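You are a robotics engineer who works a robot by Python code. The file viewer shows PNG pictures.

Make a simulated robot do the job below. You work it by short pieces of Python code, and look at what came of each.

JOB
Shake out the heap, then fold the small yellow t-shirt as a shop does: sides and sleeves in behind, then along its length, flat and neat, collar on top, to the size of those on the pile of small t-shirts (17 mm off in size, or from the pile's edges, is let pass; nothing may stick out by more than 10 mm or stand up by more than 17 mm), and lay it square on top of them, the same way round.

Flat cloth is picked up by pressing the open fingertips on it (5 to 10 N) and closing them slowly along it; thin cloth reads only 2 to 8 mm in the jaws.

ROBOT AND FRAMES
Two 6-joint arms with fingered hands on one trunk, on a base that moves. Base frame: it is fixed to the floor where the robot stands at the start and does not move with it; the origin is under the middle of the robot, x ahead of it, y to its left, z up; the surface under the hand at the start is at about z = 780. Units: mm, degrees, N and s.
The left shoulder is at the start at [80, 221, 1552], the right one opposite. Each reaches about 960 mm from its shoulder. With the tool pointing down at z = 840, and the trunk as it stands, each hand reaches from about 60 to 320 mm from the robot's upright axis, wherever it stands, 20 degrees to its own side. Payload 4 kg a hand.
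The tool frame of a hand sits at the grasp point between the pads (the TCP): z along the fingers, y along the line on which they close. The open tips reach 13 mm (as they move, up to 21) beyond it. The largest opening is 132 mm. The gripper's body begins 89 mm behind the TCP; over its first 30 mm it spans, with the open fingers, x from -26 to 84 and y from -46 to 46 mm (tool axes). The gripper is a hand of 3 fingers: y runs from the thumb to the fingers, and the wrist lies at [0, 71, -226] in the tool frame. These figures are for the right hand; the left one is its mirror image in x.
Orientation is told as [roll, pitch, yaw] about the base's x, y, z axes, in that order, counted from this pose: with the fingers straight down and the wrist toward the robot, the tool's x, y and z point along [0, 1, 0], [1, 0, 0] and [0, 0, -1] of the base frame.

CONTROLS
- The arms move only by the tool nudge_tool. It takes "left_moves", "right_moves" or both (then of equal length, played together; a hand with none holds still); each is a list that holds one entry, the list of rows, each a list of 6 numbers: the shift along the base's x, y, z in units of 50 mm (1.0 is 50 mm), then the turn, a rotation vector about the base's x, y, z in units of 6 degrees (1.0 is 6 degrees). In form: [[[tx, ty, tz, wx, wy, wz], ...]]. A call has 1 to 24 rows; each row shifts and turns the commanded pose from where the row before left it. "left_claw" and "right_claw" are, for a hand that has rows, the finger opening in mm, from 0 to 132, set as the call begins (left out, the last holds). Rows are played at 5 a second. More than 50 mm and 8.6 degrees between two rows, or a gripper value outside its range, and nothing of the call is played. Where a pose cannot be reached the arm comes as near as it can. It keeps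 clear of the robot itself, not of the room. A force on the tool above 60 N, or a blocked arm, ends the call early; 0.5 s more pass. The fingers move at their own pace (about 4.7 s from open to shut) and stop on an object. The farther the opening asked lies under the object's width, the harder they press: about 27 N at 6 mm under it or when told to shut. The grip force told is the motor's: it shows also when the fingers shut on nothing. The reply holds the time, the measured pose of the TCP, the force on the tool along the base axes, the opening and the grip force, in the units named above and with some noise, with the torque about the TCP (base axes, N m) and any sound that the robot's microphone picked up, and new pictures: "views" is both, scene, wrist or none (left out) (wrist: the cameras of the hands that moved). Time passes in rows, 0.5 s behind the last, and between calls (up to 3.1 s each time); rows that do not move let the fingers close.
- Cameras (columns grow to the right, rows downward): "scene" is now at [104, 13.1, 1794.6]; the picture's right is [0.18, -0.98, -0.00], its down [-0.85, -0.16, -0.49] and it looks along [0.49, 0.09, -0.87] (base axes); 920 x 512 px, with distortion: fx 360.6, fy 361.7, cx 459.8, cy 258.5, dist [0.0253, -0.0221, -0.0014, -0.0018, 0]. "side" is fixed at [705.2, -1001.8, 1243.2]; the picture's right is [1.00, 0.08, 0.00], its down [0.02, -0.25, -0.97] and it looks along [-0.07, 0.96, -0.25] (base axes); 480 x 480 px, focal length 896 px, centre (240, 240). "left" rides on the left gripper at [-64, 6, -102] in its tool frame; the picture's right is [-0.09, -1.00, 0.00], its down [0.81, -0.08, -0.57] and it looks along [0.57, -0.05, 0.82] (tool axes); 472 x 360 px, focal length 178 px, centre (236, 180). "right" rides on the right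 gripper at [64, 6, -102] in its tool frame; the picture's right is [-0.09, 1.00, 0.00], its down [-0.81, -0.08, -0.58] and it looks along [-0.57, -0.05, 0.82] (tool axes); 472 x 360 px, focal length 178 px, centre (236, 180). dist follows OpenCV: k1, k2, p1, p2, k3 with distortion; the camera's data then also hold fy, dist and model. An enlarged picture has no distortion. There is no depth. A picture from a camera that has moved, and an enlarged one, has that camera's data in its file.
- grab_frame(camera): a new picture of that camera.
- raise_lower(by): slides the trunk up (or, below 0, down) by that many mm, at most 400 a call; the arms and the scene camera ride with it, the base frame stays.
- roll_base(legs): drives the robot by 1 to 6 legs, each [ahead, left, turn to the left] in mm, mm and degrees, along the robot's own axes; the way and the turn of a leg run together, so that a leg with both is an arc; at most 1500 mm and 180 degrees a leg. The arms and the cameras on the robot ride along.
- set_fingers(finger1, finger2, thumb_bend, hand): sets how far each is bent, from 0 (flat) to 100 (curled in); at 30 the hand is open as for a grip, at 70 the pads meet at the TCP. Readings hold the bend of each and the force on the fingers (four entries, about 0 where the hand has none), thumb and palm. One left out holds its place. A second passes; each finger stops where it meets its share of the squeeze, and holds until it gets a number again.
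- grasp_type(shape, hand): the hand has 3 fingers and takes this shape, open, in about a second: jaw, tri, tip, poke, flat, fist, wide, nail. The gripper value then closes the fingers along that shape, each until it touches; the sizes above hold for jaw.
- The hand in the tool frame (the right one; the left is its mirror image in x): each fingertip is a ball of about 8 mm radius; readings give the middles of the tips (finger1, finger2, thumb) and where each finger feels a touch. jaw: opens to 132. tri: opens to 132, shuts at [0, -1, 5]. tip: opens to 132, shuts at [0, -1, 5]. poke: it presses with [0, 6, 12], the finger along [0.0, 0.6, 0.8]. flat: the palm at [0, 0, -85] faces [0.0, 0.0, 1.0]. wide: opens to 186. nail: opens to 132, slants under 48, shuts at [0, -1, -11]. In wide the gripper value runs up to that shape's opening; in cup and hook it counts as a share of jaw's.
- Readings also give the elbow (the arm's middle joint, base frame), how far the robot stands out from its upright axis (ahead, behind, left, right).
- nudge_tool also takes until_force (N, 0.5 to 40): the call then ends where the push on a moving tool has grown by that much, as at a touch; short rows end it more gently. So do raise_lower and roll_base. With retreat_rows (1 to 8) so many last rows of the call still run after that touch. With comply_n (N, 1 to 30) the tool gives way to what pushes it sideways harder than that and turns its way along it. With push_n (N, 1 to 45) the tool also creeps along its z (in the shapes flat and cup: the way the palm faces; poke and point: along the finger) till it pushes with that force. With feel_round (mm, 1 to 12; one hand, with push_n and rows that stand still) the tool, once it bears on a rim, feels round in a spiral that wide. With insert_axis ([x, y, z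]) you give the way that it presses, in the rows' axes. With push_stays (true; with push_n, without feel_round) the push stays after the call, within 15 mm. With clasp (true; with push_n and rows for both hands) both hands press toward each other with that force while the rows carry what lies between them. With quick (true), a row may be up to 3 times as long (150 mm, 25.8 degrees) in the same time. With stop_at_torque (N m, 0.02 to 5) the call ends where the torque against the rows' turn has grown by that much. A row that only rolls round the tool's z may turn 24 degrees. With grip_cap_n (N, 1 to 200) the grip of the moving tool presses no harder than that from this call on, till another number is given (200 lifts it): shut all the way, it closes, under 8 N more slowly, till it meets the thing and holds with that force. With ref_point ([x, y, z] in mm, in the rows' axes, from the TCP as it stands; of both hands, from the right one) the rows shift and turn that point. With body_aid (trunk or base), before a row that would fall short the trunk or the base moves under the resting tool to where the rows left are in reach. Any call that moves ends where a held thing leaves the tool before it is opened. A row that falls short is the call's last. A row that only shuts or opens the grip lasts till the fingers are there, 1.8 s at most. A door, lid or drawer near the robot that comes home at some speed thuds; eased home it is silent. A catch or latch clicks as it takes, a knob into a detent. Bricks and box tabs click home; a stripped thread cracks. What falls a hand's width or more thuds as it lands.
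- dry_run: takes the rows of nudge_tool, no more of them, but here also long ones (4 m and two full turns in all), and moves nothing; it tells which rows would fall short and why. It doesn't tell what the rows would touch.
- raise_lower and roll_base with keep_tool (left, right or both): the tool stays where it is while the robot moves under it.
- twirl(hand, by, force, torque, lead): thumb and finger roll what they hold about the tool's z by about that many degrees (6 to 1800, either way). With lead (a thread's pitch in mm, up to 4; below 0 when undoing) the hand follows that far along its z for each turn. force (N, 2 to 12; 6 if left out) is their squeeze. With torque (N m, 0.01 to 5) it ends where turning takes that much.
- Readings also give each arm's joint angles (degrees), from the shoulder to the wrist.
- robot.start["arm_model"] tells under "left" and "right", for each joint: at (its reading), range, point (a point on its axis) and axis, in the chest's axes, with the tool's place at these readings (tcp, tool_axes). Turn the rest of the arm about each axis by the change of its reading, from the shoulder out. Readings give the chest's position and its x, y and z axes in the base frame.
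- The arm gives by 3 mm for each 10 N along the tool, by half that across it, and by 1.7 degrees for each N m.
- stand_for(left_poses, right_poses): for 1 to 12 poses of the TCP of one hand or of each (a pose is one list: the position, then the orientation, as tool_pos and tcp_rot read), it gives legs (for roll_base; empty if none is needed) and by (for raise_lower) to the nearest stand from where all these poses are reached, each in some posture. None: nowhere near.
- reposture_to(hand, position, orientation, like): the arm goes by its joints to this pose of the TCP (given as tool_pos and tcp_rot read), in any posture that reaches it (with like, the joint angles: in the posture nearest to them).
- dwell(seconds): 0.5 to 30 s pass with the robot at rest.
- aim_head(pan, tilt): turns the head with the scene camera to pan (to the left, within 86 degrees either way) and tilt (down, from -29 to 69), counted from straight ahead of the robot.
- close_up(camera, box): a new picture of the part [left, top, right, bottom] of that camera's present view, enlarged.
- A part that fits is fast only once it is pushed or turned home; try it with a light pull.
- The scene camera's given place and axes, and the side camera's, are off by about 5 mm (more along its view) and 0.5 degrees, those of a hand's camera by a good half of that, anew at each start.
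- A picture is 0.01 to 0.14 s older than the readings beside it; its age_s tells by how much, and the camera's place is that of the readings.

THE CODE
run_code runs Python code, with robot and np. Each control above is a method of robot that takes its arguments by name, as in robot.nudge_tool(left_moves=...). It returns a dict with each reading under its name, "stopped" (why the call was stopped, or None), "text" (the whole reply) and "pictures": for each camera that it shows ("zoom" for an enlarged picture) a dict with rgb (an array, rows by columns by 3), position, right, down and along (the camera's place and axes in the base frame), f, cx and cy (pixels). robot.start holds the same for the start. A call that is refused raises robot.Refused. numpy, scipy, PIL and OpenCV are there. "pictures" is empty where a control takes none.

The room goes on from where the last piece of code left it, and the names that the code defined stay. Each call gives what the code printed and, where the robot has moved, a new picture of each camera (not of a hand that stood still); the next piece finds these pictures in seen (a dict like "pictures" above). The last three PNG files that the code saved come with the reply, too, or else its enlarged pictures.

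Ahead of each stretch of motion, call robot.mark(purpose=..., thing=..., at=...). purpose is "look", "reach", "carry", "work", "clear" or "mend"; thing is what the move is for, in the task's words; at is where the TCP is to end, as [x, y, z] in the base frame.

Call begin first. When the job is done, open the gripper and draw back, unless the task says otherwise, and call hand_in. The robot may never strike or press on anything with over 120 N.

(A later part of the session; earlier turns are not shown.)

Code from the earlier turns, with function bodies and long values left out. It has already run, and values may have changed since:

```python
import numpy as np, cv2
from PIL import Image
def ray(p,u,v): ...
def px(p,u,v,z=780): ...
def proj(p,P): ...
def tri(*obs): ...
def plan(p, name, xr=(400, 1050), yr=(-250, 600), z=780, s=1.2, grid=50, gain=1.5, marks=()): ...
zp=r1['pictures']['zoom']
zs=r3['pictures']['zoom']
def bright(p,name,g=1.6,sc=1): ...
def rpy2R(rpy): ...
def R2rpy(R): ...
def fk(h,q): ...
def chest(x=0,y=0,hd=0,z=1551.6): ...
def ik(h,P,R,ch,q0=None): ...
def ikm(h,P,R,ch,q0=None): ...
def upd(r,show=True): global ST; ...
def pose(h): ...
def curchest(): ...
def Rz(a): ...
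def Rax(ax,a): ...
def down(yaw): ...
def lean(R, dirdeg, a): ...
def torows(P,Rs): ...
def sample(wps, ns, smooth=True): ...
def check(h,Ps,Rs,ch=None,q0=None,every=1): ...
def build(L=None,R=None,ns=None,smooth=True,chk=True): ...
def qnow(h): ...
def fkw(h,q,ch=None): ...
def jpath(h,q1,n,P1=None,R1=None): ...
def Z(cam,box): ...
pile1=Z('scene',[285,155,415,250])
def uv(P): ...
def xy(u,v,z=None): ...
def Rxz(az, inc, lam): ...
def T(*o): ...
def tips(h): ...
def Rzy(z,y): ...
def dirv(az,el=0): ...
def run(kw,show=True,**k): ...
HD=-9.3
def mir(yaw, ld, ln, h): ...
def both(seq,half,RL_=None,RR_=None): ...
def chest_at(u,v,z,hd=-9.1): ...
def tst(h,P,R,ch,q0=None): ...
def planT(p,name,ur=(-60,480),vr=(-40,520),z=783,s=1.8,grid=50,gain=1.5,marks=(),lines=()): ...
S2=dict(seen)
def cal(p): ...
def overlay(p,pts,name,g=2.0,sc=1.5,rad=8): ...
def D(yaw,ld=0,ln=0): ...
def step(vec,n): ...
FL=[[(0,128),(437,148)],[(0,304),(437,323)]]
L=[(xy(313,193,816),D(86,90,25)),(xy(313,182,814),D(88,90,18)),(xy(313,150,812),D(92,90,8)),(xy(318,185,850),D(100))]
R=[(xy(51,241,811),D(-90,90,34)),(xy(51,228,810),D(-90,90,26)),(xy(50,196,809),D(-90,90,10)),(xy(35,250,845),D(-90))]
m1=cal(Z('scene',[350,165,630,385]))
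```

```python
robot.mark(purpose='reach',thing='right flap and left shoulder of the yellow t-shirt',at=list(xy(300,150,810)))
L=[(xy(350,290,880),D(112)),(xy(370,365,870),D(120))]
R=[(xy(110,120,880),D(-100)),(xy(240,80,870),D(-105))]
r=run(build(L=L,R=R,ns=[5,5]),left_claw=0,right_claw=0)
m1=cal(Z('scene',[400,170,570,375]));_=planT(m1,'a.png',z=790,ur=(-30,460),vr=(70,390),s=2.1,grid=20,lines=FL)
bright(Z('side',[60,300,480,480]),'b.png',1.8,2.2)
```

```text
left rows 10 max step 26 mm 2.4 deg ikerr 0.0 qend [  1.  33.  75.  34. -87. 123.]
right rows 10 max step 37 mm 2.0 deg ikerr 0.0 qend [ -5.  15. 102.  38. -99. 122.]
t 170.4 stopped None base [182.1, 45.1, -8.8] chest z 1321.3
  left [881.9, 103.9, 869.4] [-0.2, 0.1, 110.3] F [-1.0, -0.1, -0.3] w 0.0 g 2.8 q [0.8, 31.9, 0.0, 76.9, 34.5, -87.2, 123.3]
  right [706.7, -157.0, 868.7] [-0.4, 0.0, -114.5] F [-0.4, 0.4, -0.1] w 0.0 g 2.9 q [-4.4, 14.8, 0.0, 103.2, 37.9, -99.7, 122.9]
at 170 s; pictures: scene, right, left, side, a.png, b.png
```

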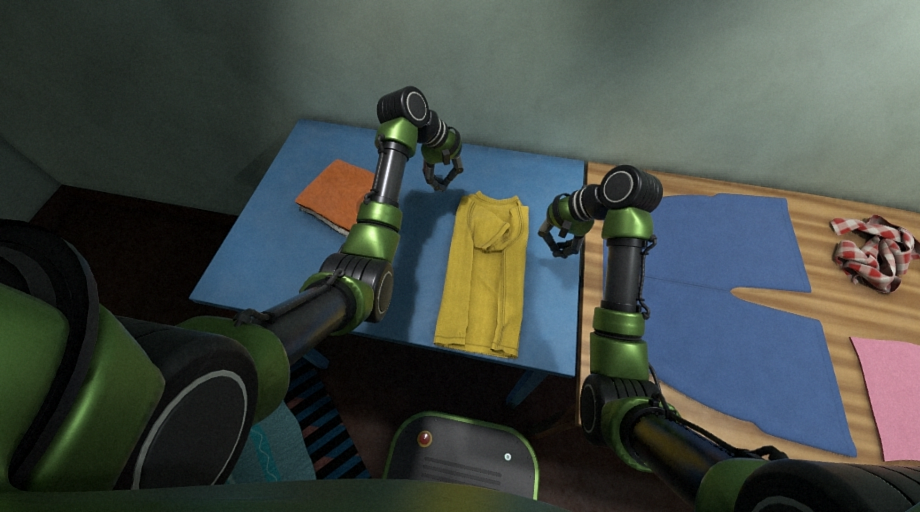

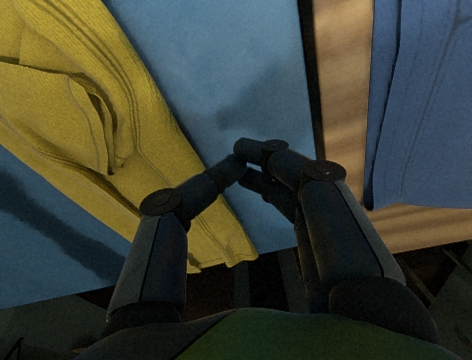

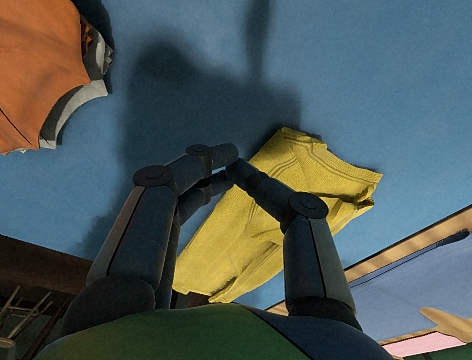

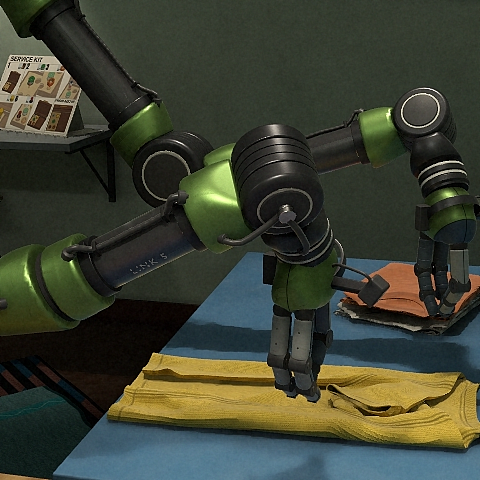

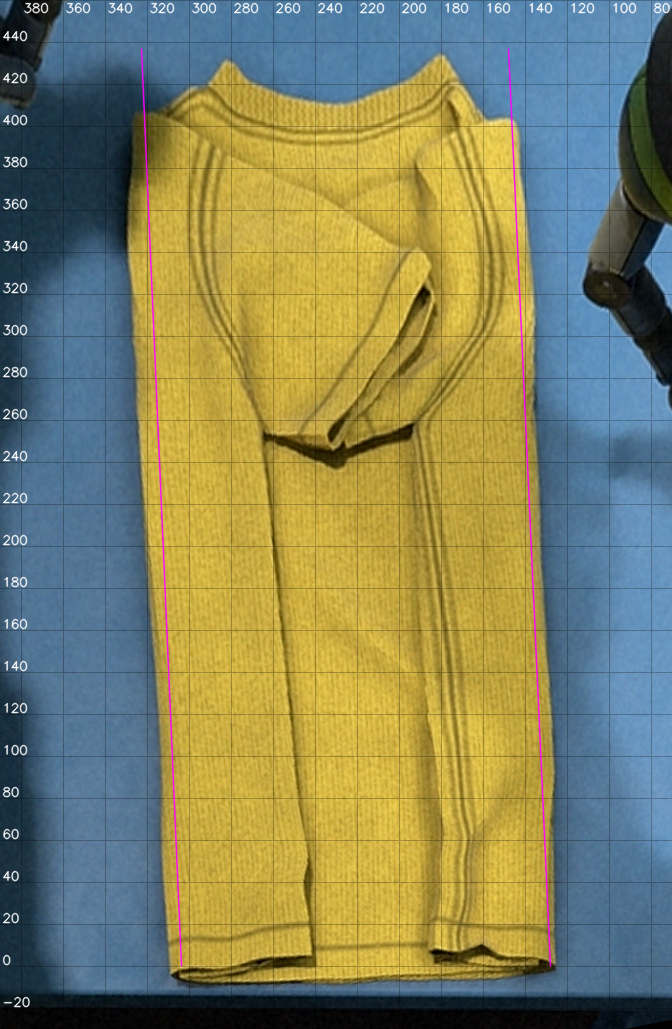

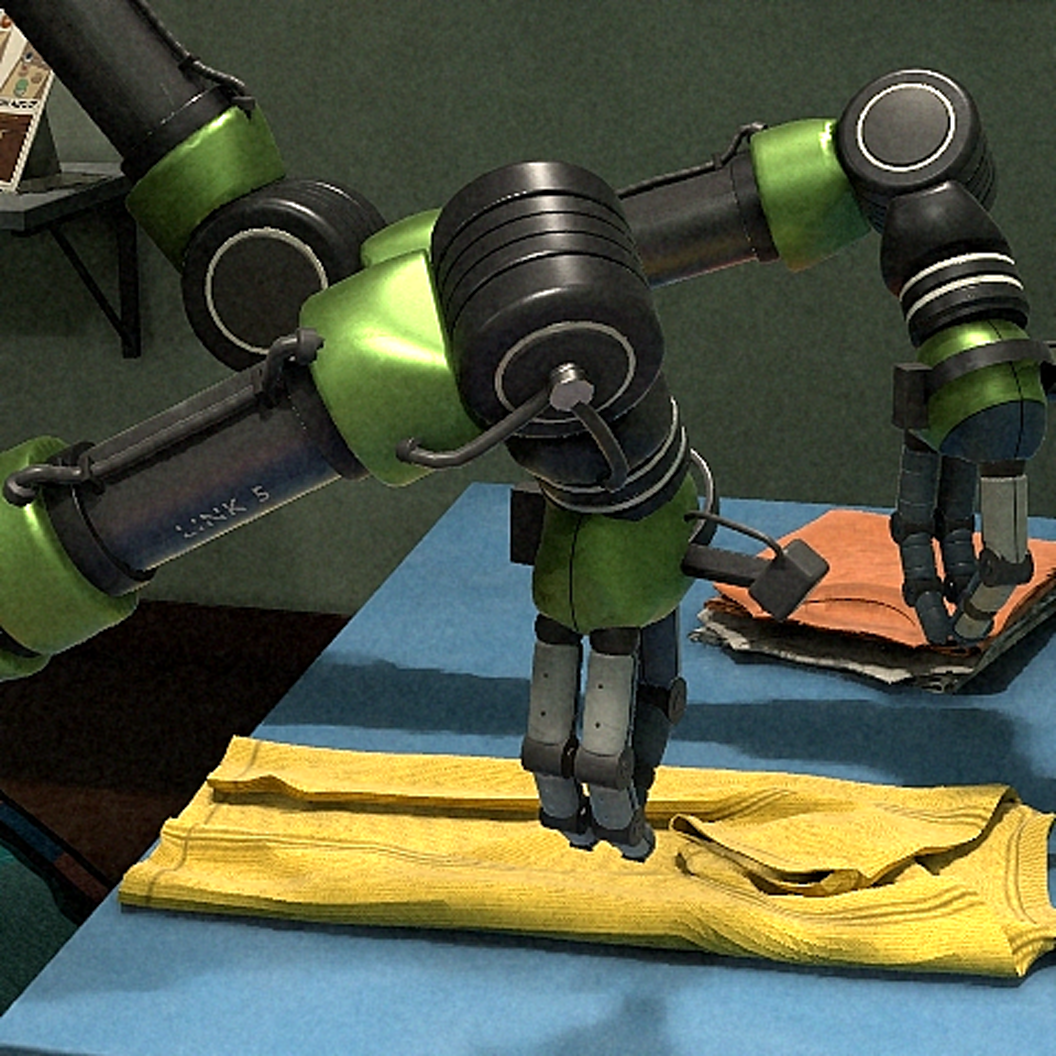

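```python
pc=cal(pile1)
im=np.clip(pile1['rgb']*1.5,0,255).astype(np.uint8);Image.fromarray(cv2.resize(im,None,fx=1.6,fy=1.6,interpolation=cv2.INTER_CUBIC)).save('a.png')
sp=Z('side',[325,250,480,345]);bright(sp,'b.png',2,2.4)
bright(zp,'c.png',1.6,1.5)
```

```text
at 170 s; pictures: a.png, b.png, c.png
```

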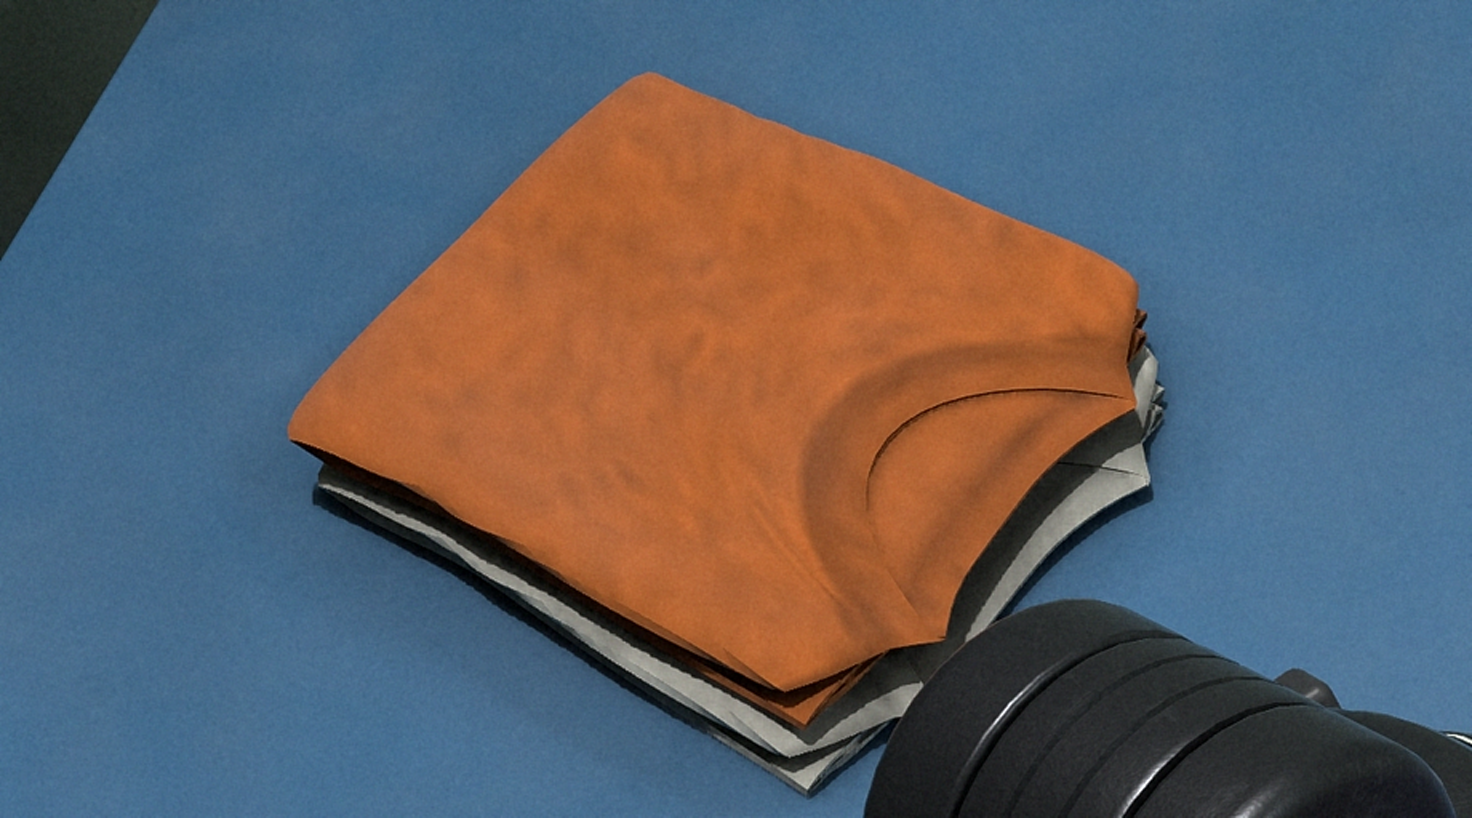

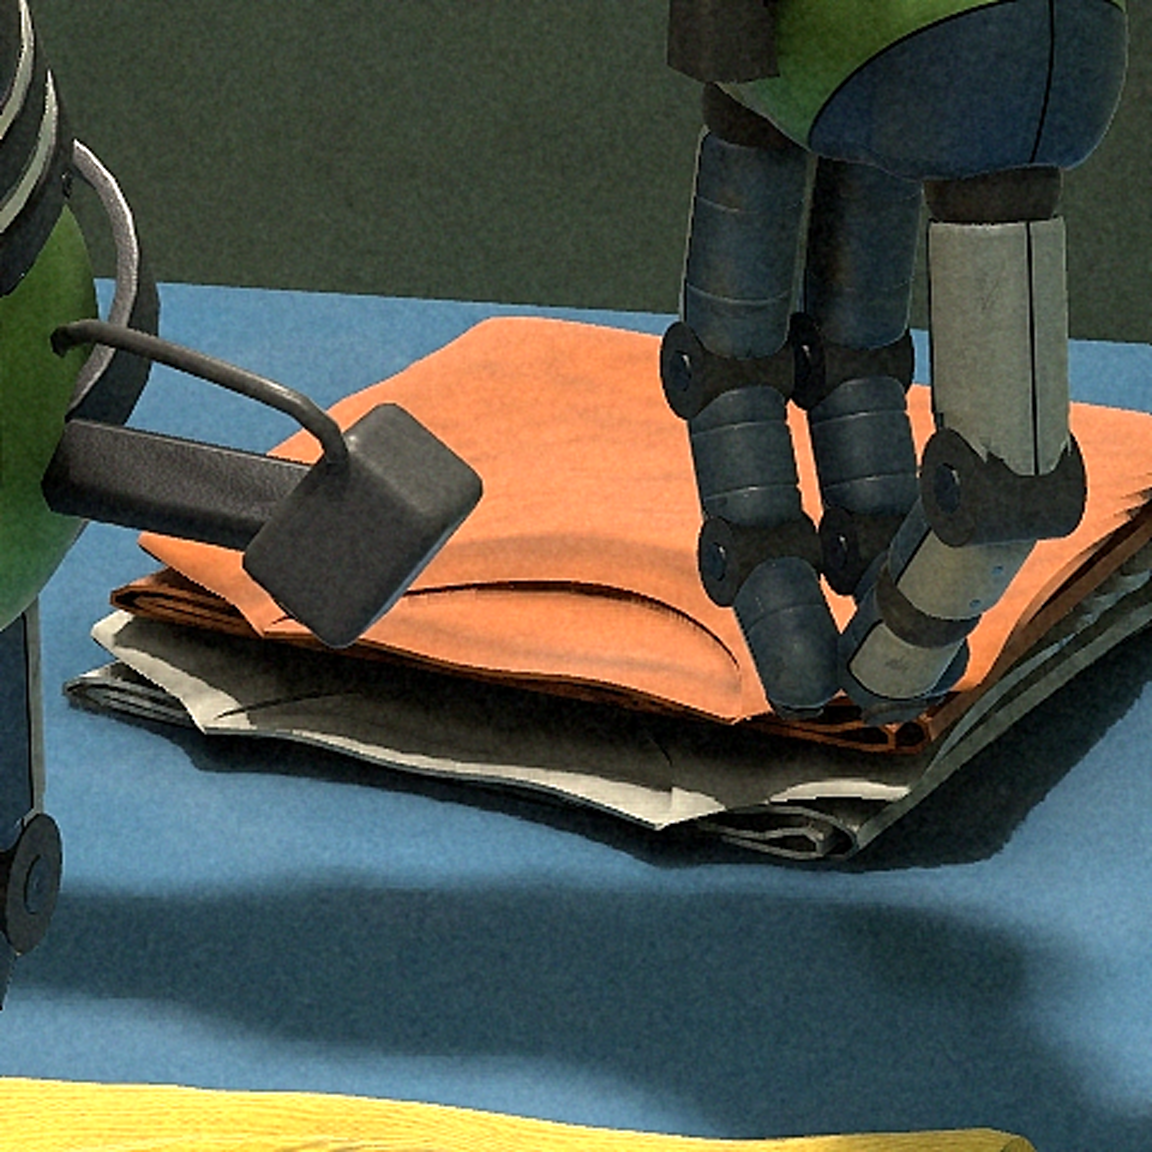

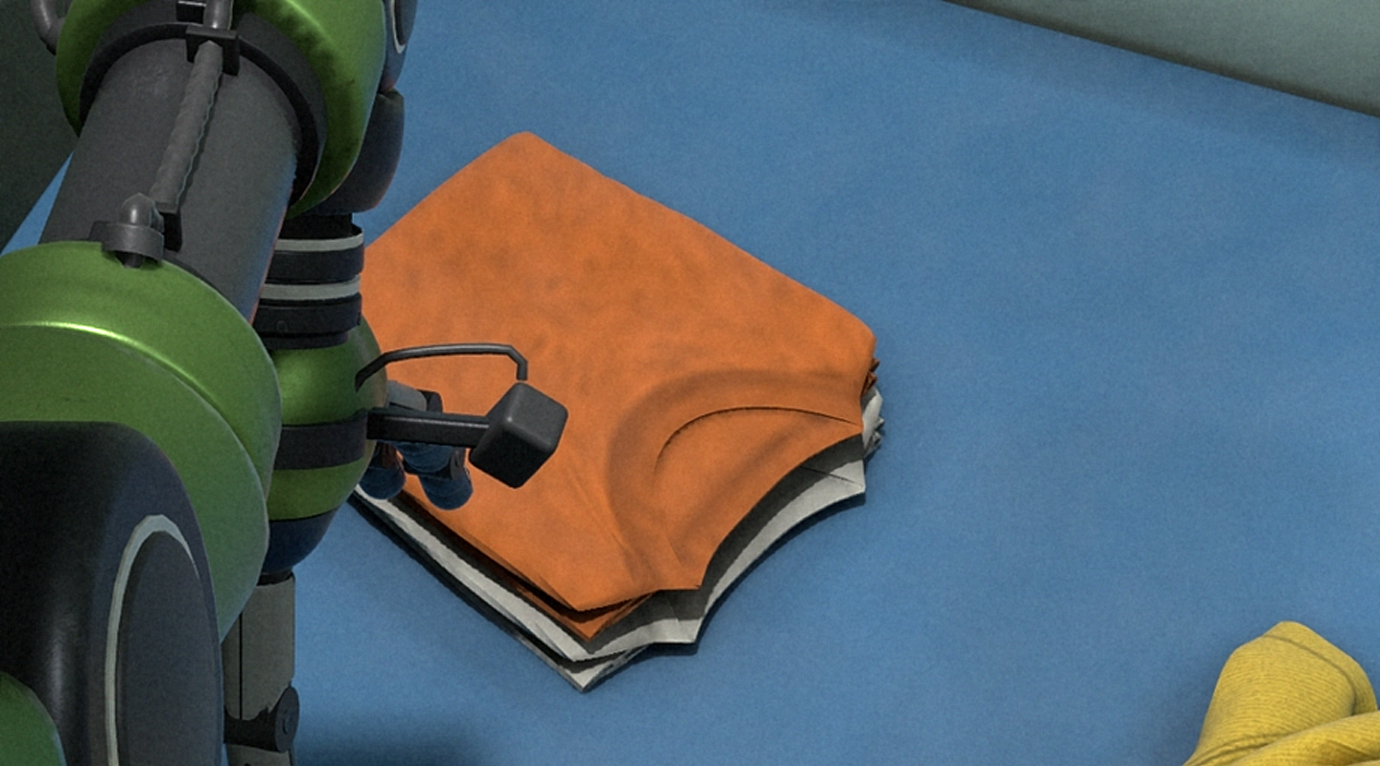

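```python
zpc=cal(zp)
F={'neck near':T((pc,1.6,945,640),(zpc,1.5,702,587),(sp,2.4,265,637)),
 'neck far':T((pc,1.6,1137,407),(zpc,1.5,862,432),(sp,2.4,737,723)),
 'sh near':T((pc,1.6,785,692),(zpc,1.5,580,610),(sp,2.4,138,542)),
 'hem near':T((pc,1.6,806,727),(zpc,1.5,590,640),(sp,2.4,111,600)),
 'hem near low':T((pc,1.6,808,793),(zpc,1.5,584,688),(sp,2.4,63,688)),
 'sh near low':T((pc,1.6,795,756),(zpc,1.5,574,660),(sp,2.4,92,633)),
 'neck far low':T((pc,1.6,1150,482),(zpc,1.5,865,490),(sp,2.4,660,828)),
 'fold near':T((pc,1.6,290,432),(sp,2.4,484,322)),
 'sh far':T((pc,1.6,1138,285),(zs,1,409,277)),
 'hem far':T((pc,1.6,1147,315),(sp,2.4,928,745)),}
for k,(X,e) in F.items(): print(k,X,uv(X),e)
print('fold far',px(pc,648/1.6,72/1.6,818))
print('left cam: neck near',px(S2['left'],207,66,818),'sh near',px(S2['left'],166,86,820))
```

```text
neck near [786.9 277.7 811. ] [248.7 521.5] [1.2 1.3 0.1]
neck far [874.6 231.9 811. ] [342.7 490.5] [1.2 1.9 0.7]
sh near [763.1 319.8 817.1] [218.5 559.2] [1.4 1.1 0.3]
hem near [757.9 315.7 805.8] [214.  554.3] [1.7 1.2 0.5]
hem near low [748.3 318.6 785.1] [204.1 555.6] [1.2 1.  0.2]
sh near low [754.  321.6 796.2] [209.2 559.5] [1.4 1.4 0.1]
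neck far low [861.  229.1 790.5] [329.8 485.5] [1.4 1.5 0.1]
fold near [849.3 486.  819.8] [276.6 737.2] [2.2 2.2]
sh far [920. 236. 818.] [386.9 501.9] [1.1 1.1]
hem far [912.9 233.6 808.3] [380.4 498.3] [1.4 1.4]
fold far [1003.6  407.4  818. ]
left cam: neck near [784.7 274.7 818. ] sh near [758.2 307.6 820. ]
at 170 s; pictures: none, as the robot has not moved
```

```python
robot.mark(purpose='work',thing='tighten the side folds of the yellow t-shirt',at=list(xy(305,170,804)))
L=[(xy(315,312,835),D(95)),(xy(310,308,804),D(90)),(xy(310,302,804),D(90)),(xy(310,292,804),D(90))]
R=[(xy(295,148,835),D(-95)),(xy(305,153,804),D(-90)),(xy(305,159,804),D(-90)),(xy(305,169,804),D(-90))]
r=run(build(L=L,R=R,ns=[5,4,2,3]))
m1=cal(Z('scene',[400,170,570,375]));_=planT(m1,'a.png',z=790,ur=(-30,460),vr=(70,390),s=2.1,grid=20,lines=FL)
_=planT(robot.grab_frame(camera='left')['pictures']['left'],'c.png',ur=(150,470),vr=(110,380),z=790,s=2.8,grid=20,gain=1.6,lines=FL)
bright(Z('side',[60,300,480,480]),'b.png',1.8,2.2)
```

```text
left rows 14 max step 23 mm 4.9 deg ikerr 0.0 qend [ -6.  27.  73.  40. -94. 101.]
right rows 14 max step 26 mm 2.0 deg ikerr 0.0 qend [-13.  28.  72.  39. -89. 106.]
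t 173.6 stopped None base [182.1, 45.1, -8.8] chest z 1321.3
  left [810.6, 41.0, 804.5] [0.2, -0.2, 81.0] F [-0.5, -0.2, -0.6] w 0.0 g 27.0 q [-6.0, 26.7, 0.0, 74.5, 39.7, -94.9, 101.7]
  right [785.4, -78.7, 804.7] [0.4, 0.0, -99.3] F [-0.4, -0.4, -0.1] w 0.0 g 26.8 q [-12.9, 26.9, 0.0, 74.2, 38.6, -89.7, 106.9]
at 174 s; pictures: scene, right, left, side, a.png, c.png, b.png
```

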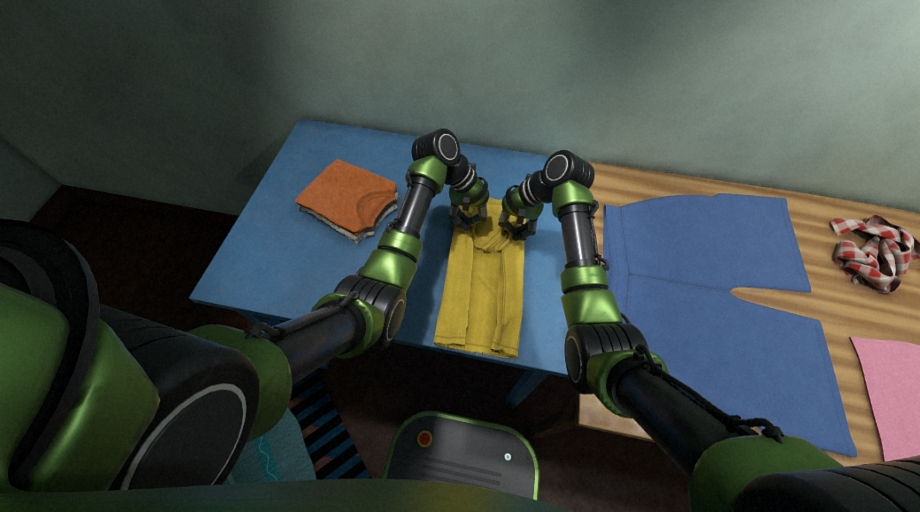

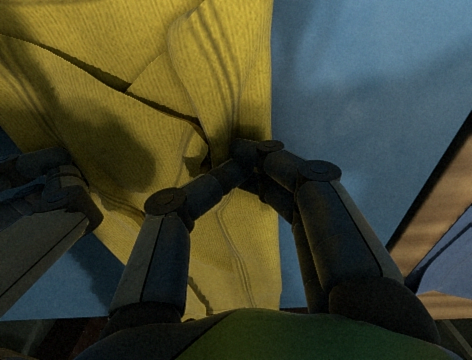

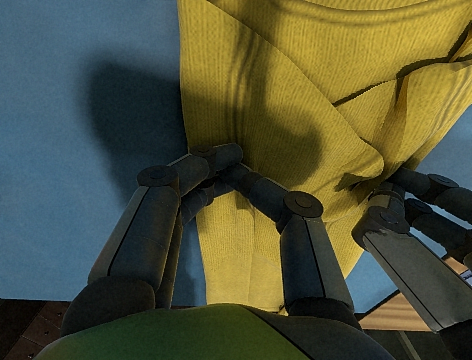

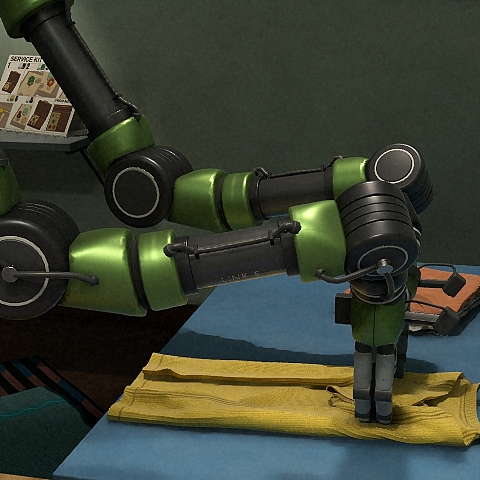

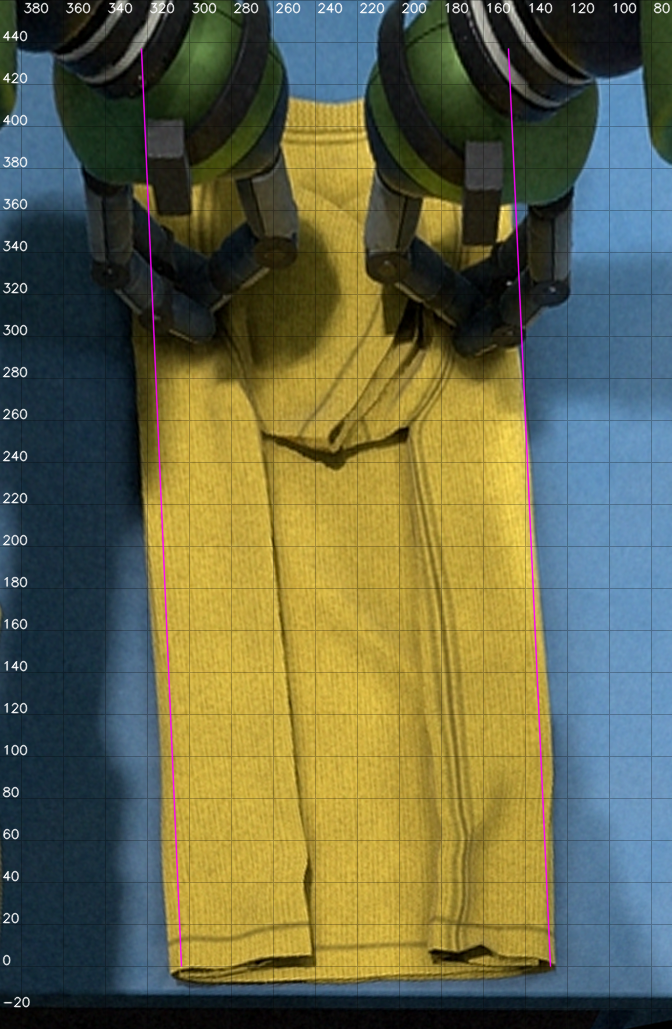

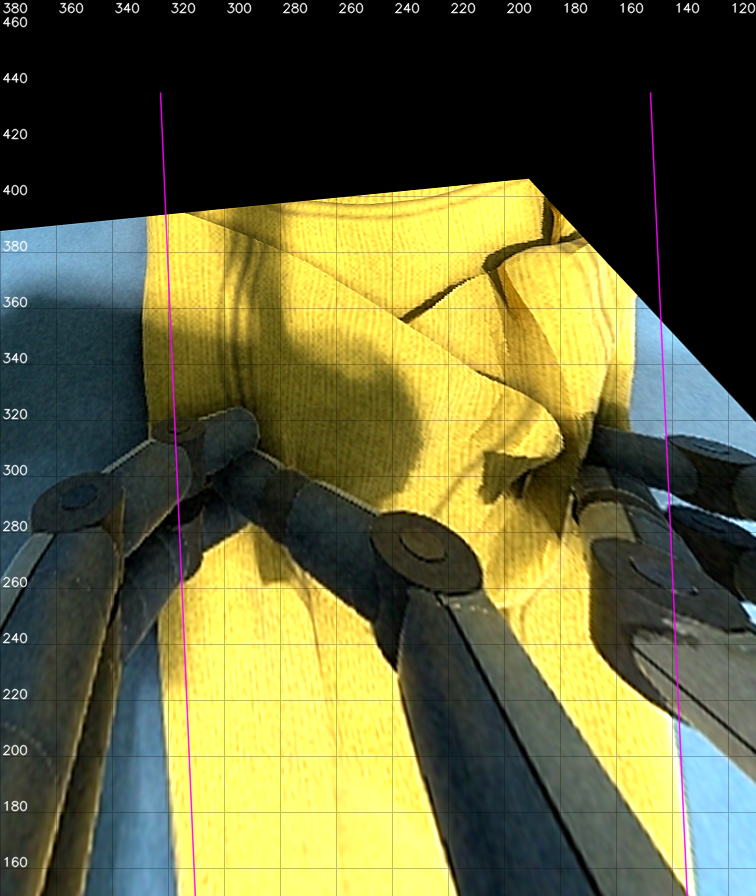

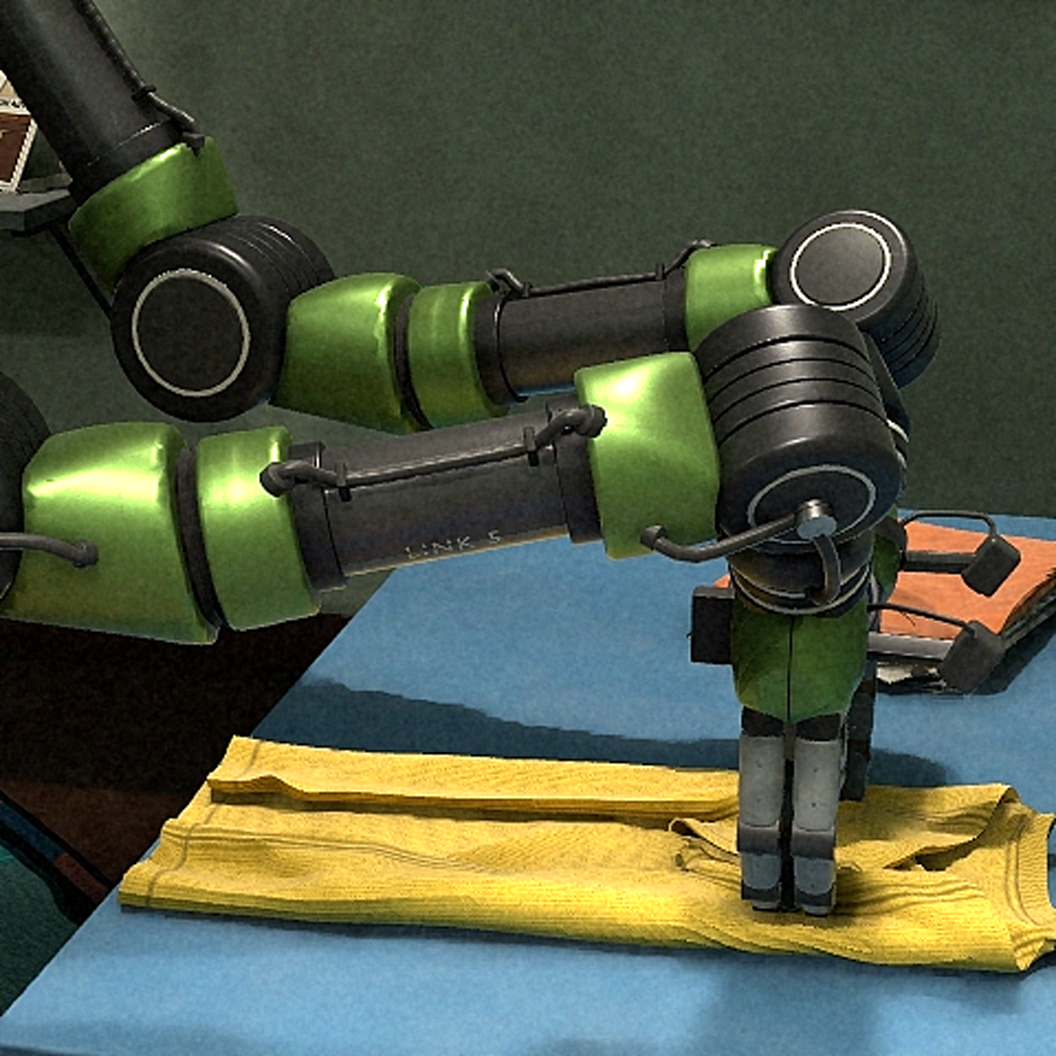

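```python
L=[(xy(310,293,800),D(90)),(xy(310,279,800),D(90))]
R=[(xy(305,169,803),D(-90)),(xy(305,173,803),D(-90))]
r=run(build(L=L,R=R,ns=[2,4]))
m1=cal(Z('scene',[400,170,570,375]));_=planT(m1,'a.png',z=790,ur=(-30,460),vr=(70,390),s=2.1,grid=20,lines=FL)
_=planT(robot.grab_frame(camera='left')['pictures']['left'],'c.png',ur=(150,470),vr=(110,380),z=790,s=2.8,grid=20,gain=1.6,lines=FL)
```

```text
left rows 6 max step 6 mm 0.2 deg ikerr 0.0 qend [ -7.  27.  72.  40. -93. 101.]
right rows 6 max step 2 mm 0.2 deg ikerr 0.0 qend [-13.  28.  72.  39. -89. 107.]
t 175.4 stopped None base [182.1, 45.1, -8.8] chest z 1321.3
  left [807.9, 29.2, 799.9] [-0.2, -0.3, 80.5] F [-1.2, -0.4, -0.6] w 0.0 g 26.9 q [-7.3, 26.5, 0.0, 74.0, 39.4, -93.5, 101.6]
  right [786.3, -75.2, 803.0] [-0.2, -0.1, -99.3] F [-0.7, 0.3, 0.3] w 0.0 g 26.8 q [-13.2, 27.4, 0.0, 73.0, 38.5, -89.4, 107.2]
at 176 s; pictures: scene, right, left, side, a.png, c.png
```

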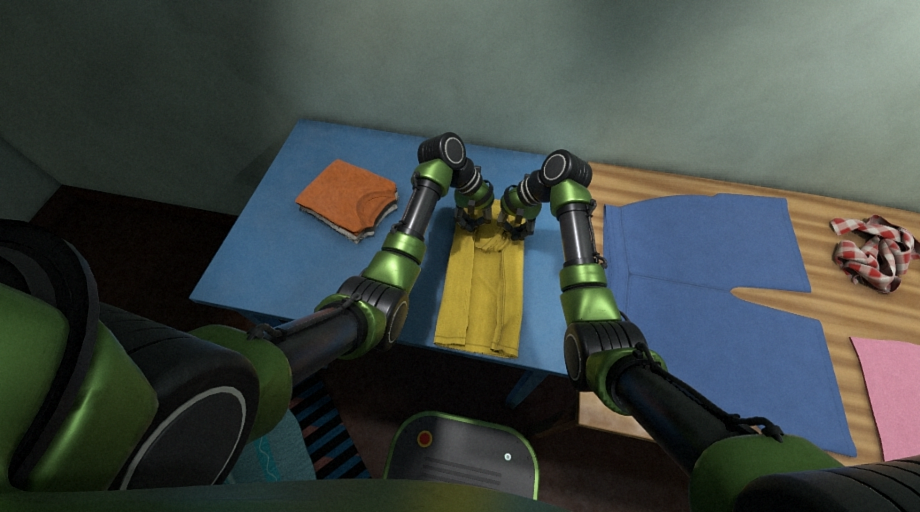

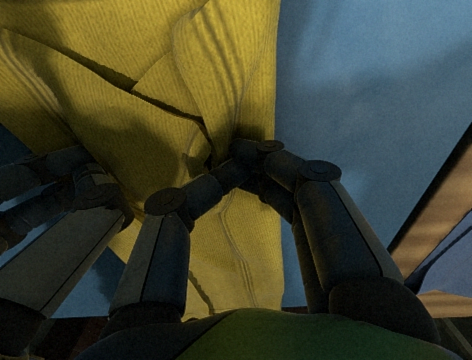

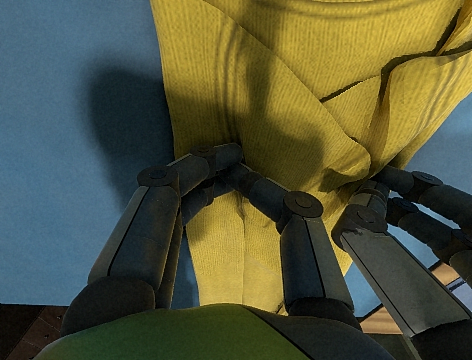

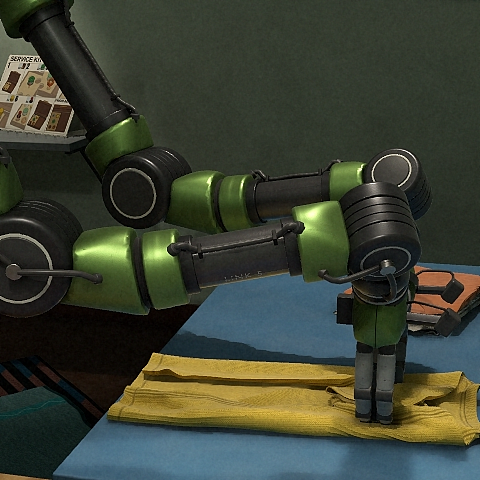

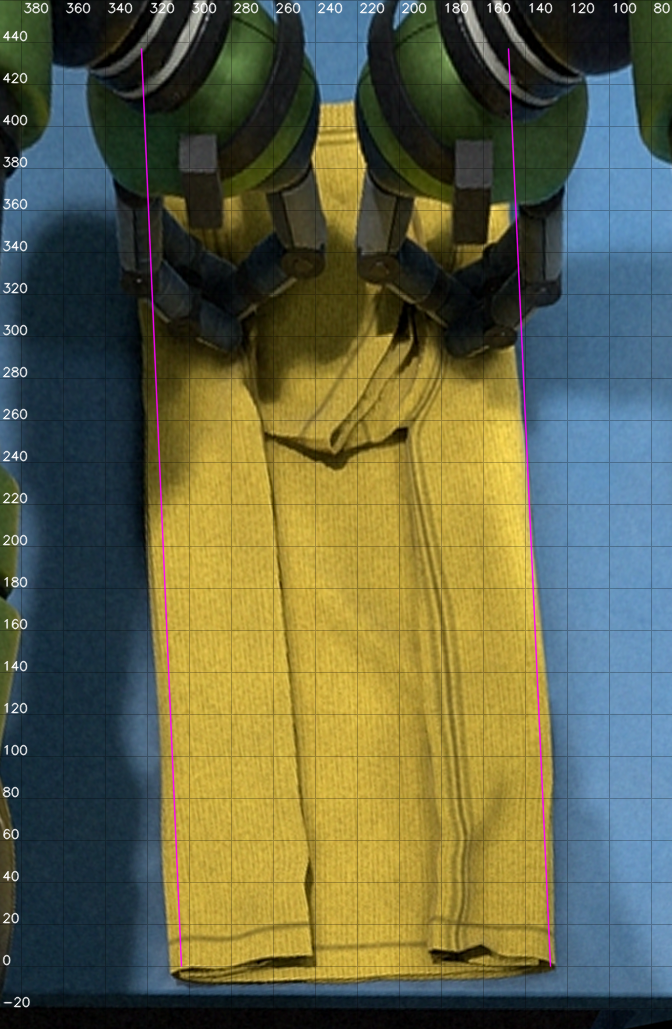

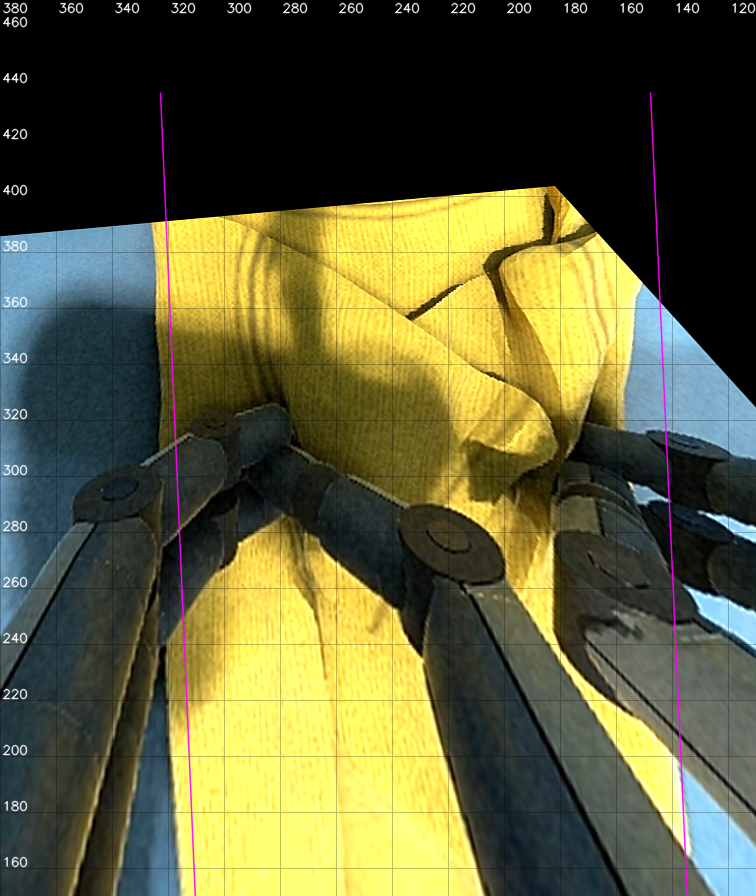

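```python
robot.mark(purpose='work',thing='tighten the side folds of the yellow t-shirt',at=list(xy(125,163,802)))
L=[(xy(305,282,825),D(90)),(xy(160,296,835),D(90)),(xy(140,294,812),D(90)),(xy(140,293,800),D(90)),(xy(140,281,800),D(90))]
R=[(xy(300,170,828),D(-90)),(xy(140,148,835),D(-90)),(xy(120,147,812),D(-90)),(xy(120,148,801),D(-90)),(xy(120,163,801),D(-90))]
r=run(build(L=L,R=R,ns=[2,5,2,2,5]))
m1=cal(Z('scene',[400,170,570,375]));_=planT(m1,'a.png',z=790,ur=(-30,460),vr=(70,390),s=2.1,grid=20,lines=FL)
_=planT(robot.grab_frame(camera='left')['pictures']['left'],'b.png',ur=(-20,250),vr=(110,380),z=790,s=2.8,grid=20,gain=1.6,lines=FL)
_=planT(robot.grab_frame(camera='right')['pictures']['right'],'c.png',ur=(-20,250),vr=(70,340),z=790,s=2.8,grid=20,gain=2,lines=FL)
```

```text
left rows 16 max step 39 mm 0.2 deg ikerr 0.0 qend [-10.   1. 108.  40. -99. 110.]
right rows 16 max step 43 mm 0.1 deg ikerr 0.0 qend [-18.   0. 110.  38. -94. 117.]
t 180.6 stopped None base [182.1, 45.1, -8.8] chest z 1321.3
  left [640.5, 58.1, 799.9] [0.3, 0.3, 80.5] F [-1.1, -0.3, -0.7] w 0.0 g 26.2 q [-9.8, 1.0, 0.0, 108.6, 40.3, -99.3, 109.8]
  right [601.8, -55.3, 800.5] [0.2, -0.1, -99.3] F [-0.3, 0.1, 0.1] w 0.0 g 27.0 q [-18.5, -0.6, 0.0, 110.5, 37.4, -93.6, 116.8]
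at 181 s; pictures: scene, right, left, side, a.png, b.png, c.png
```

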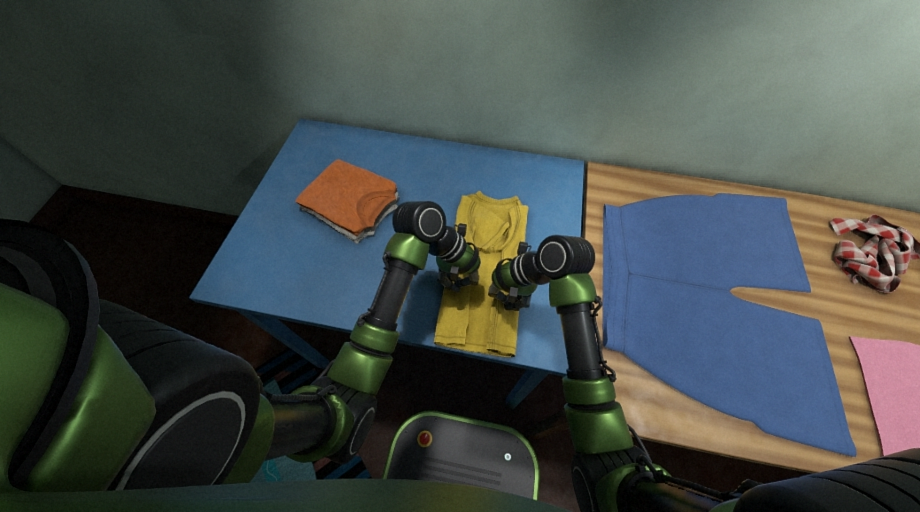

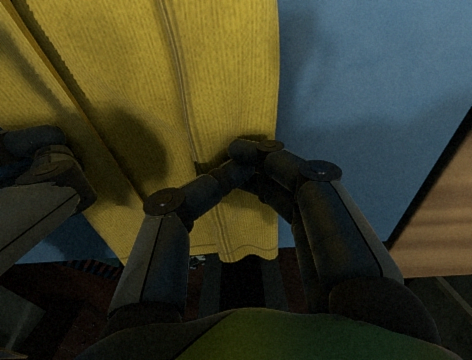

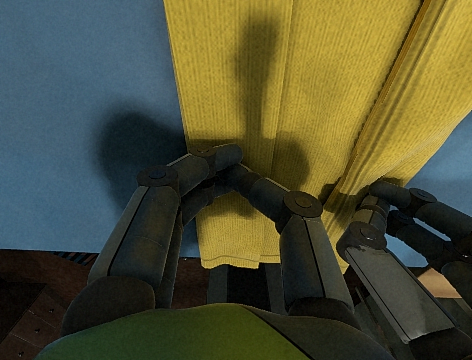

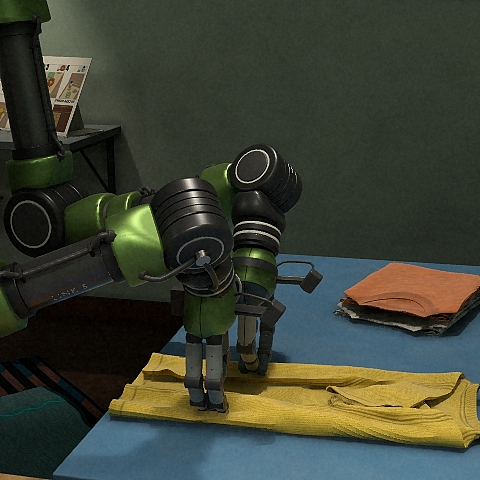

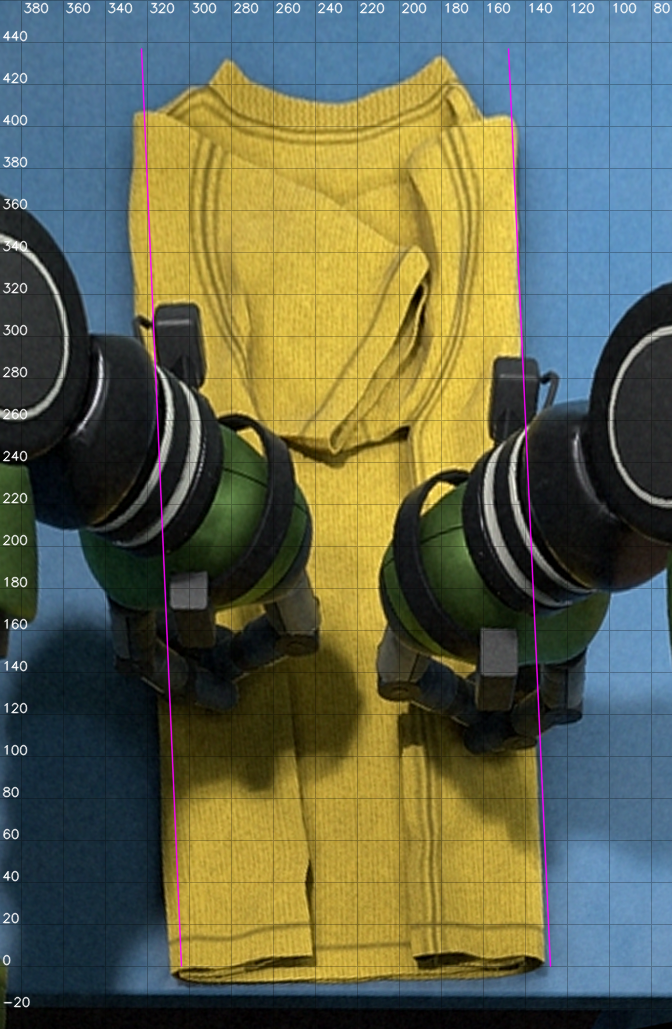

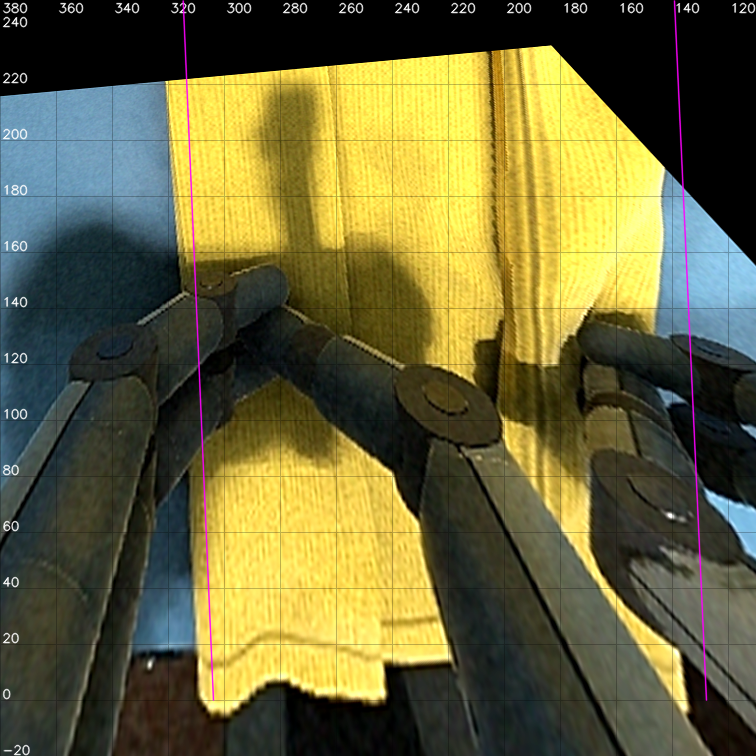

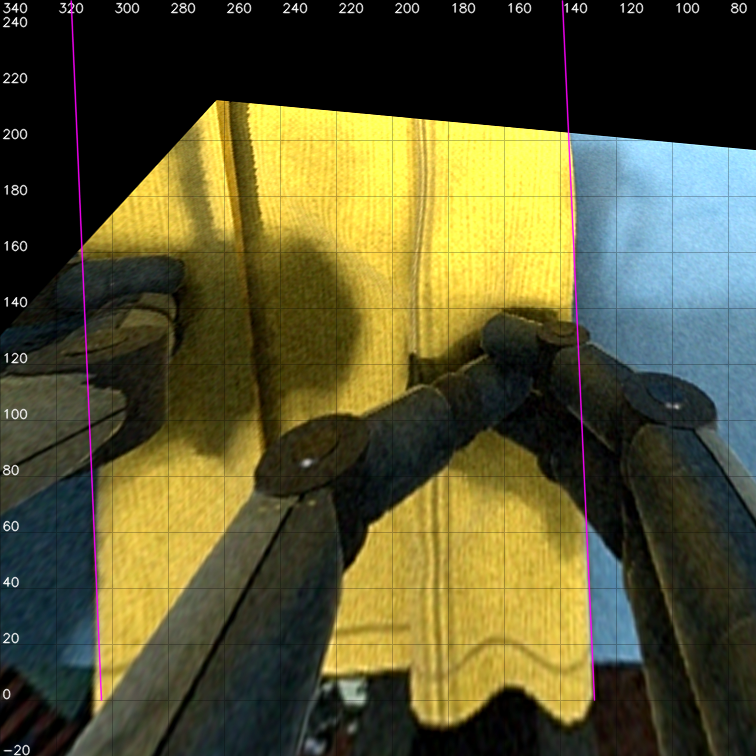

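```python
ch=curchest()
def sym(u,vc,half,z,yaw,ln,out=0):
    res={}
    for h,s in(('left',1),('right',-1)):
        R=lean(lean(down(HD+s*yaw),HD-s*90,out),HD,ln)
        res[h]=(xy(u,vc+s*half,z),R)
    return res
for a_ in [(-5,220,66,785,157,22),(-5,220,66,785,150,22),(-5,220,66,785,160,22,-8),(40,222,66,900,152,25),(180,227,66,965,152,15),(320,232,66,900,155,0),(395,235,66,815,157,-18),(395,235,66,815,160,-22)]:
    s_=sym(*a_); print(a_,tst('left',*s_['left'],ch,[-10,0,110,10,-70,160]),tst('right',*s_['right'],ch,[-10,0,110,10,-70,160]))
```

```text
(-5, 220, 66, 785, 157, 22) ([-25, -42, 130, 4, -28, 172], 36.5) ([-30, -38, 129, 7, -29, 172], 61.9)
(-5, 220, 66, 785, 150, 22) ([-29, -41, 131, 0, -30, 172], 24.8) ([-34, -37, 129, 3, -32, 172], 49.2)
(-5, 220, 66, 785, 160, 22, -8) ([-24, -41, 131, 1, -31, 172], 60.7) ([-29, -37, 129, 4, -34, 172], 86.2)
(40, 222, 66, 900, 152, 25) ([-28, -34, 146, -3, -49, 172], 17.9) ([-33, -29, 143, -1, -52, 172], 44.1)
(180, 227, 66, 965, 152, 15) ([-17, 1, 134, 5, -82, 167], 0.0) ([-26, 4, 131, -2, -82, 172], 10.8)
(320, 232, 66, 900, 155, 0) ([-10, 23, 96, 10, -80, 167], 0.0) ([-18, 26, 92, 6, -78, 172], 6.7)
(395, 235, 66, 815, 157, -18) ([-8, 49, 39, 13, -67, 164], 0.0) ([-14, 54, 29, 11, -60, 171], 0.0)
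(395, 235, 66, 815, 160, -22) ([-8, 55, 25, 12, -64, 167], 0.0) ([-14, 63, 9, 11, -53, 172], 5.2)
at 181 s; pictures: none, as the robot has not moved
```

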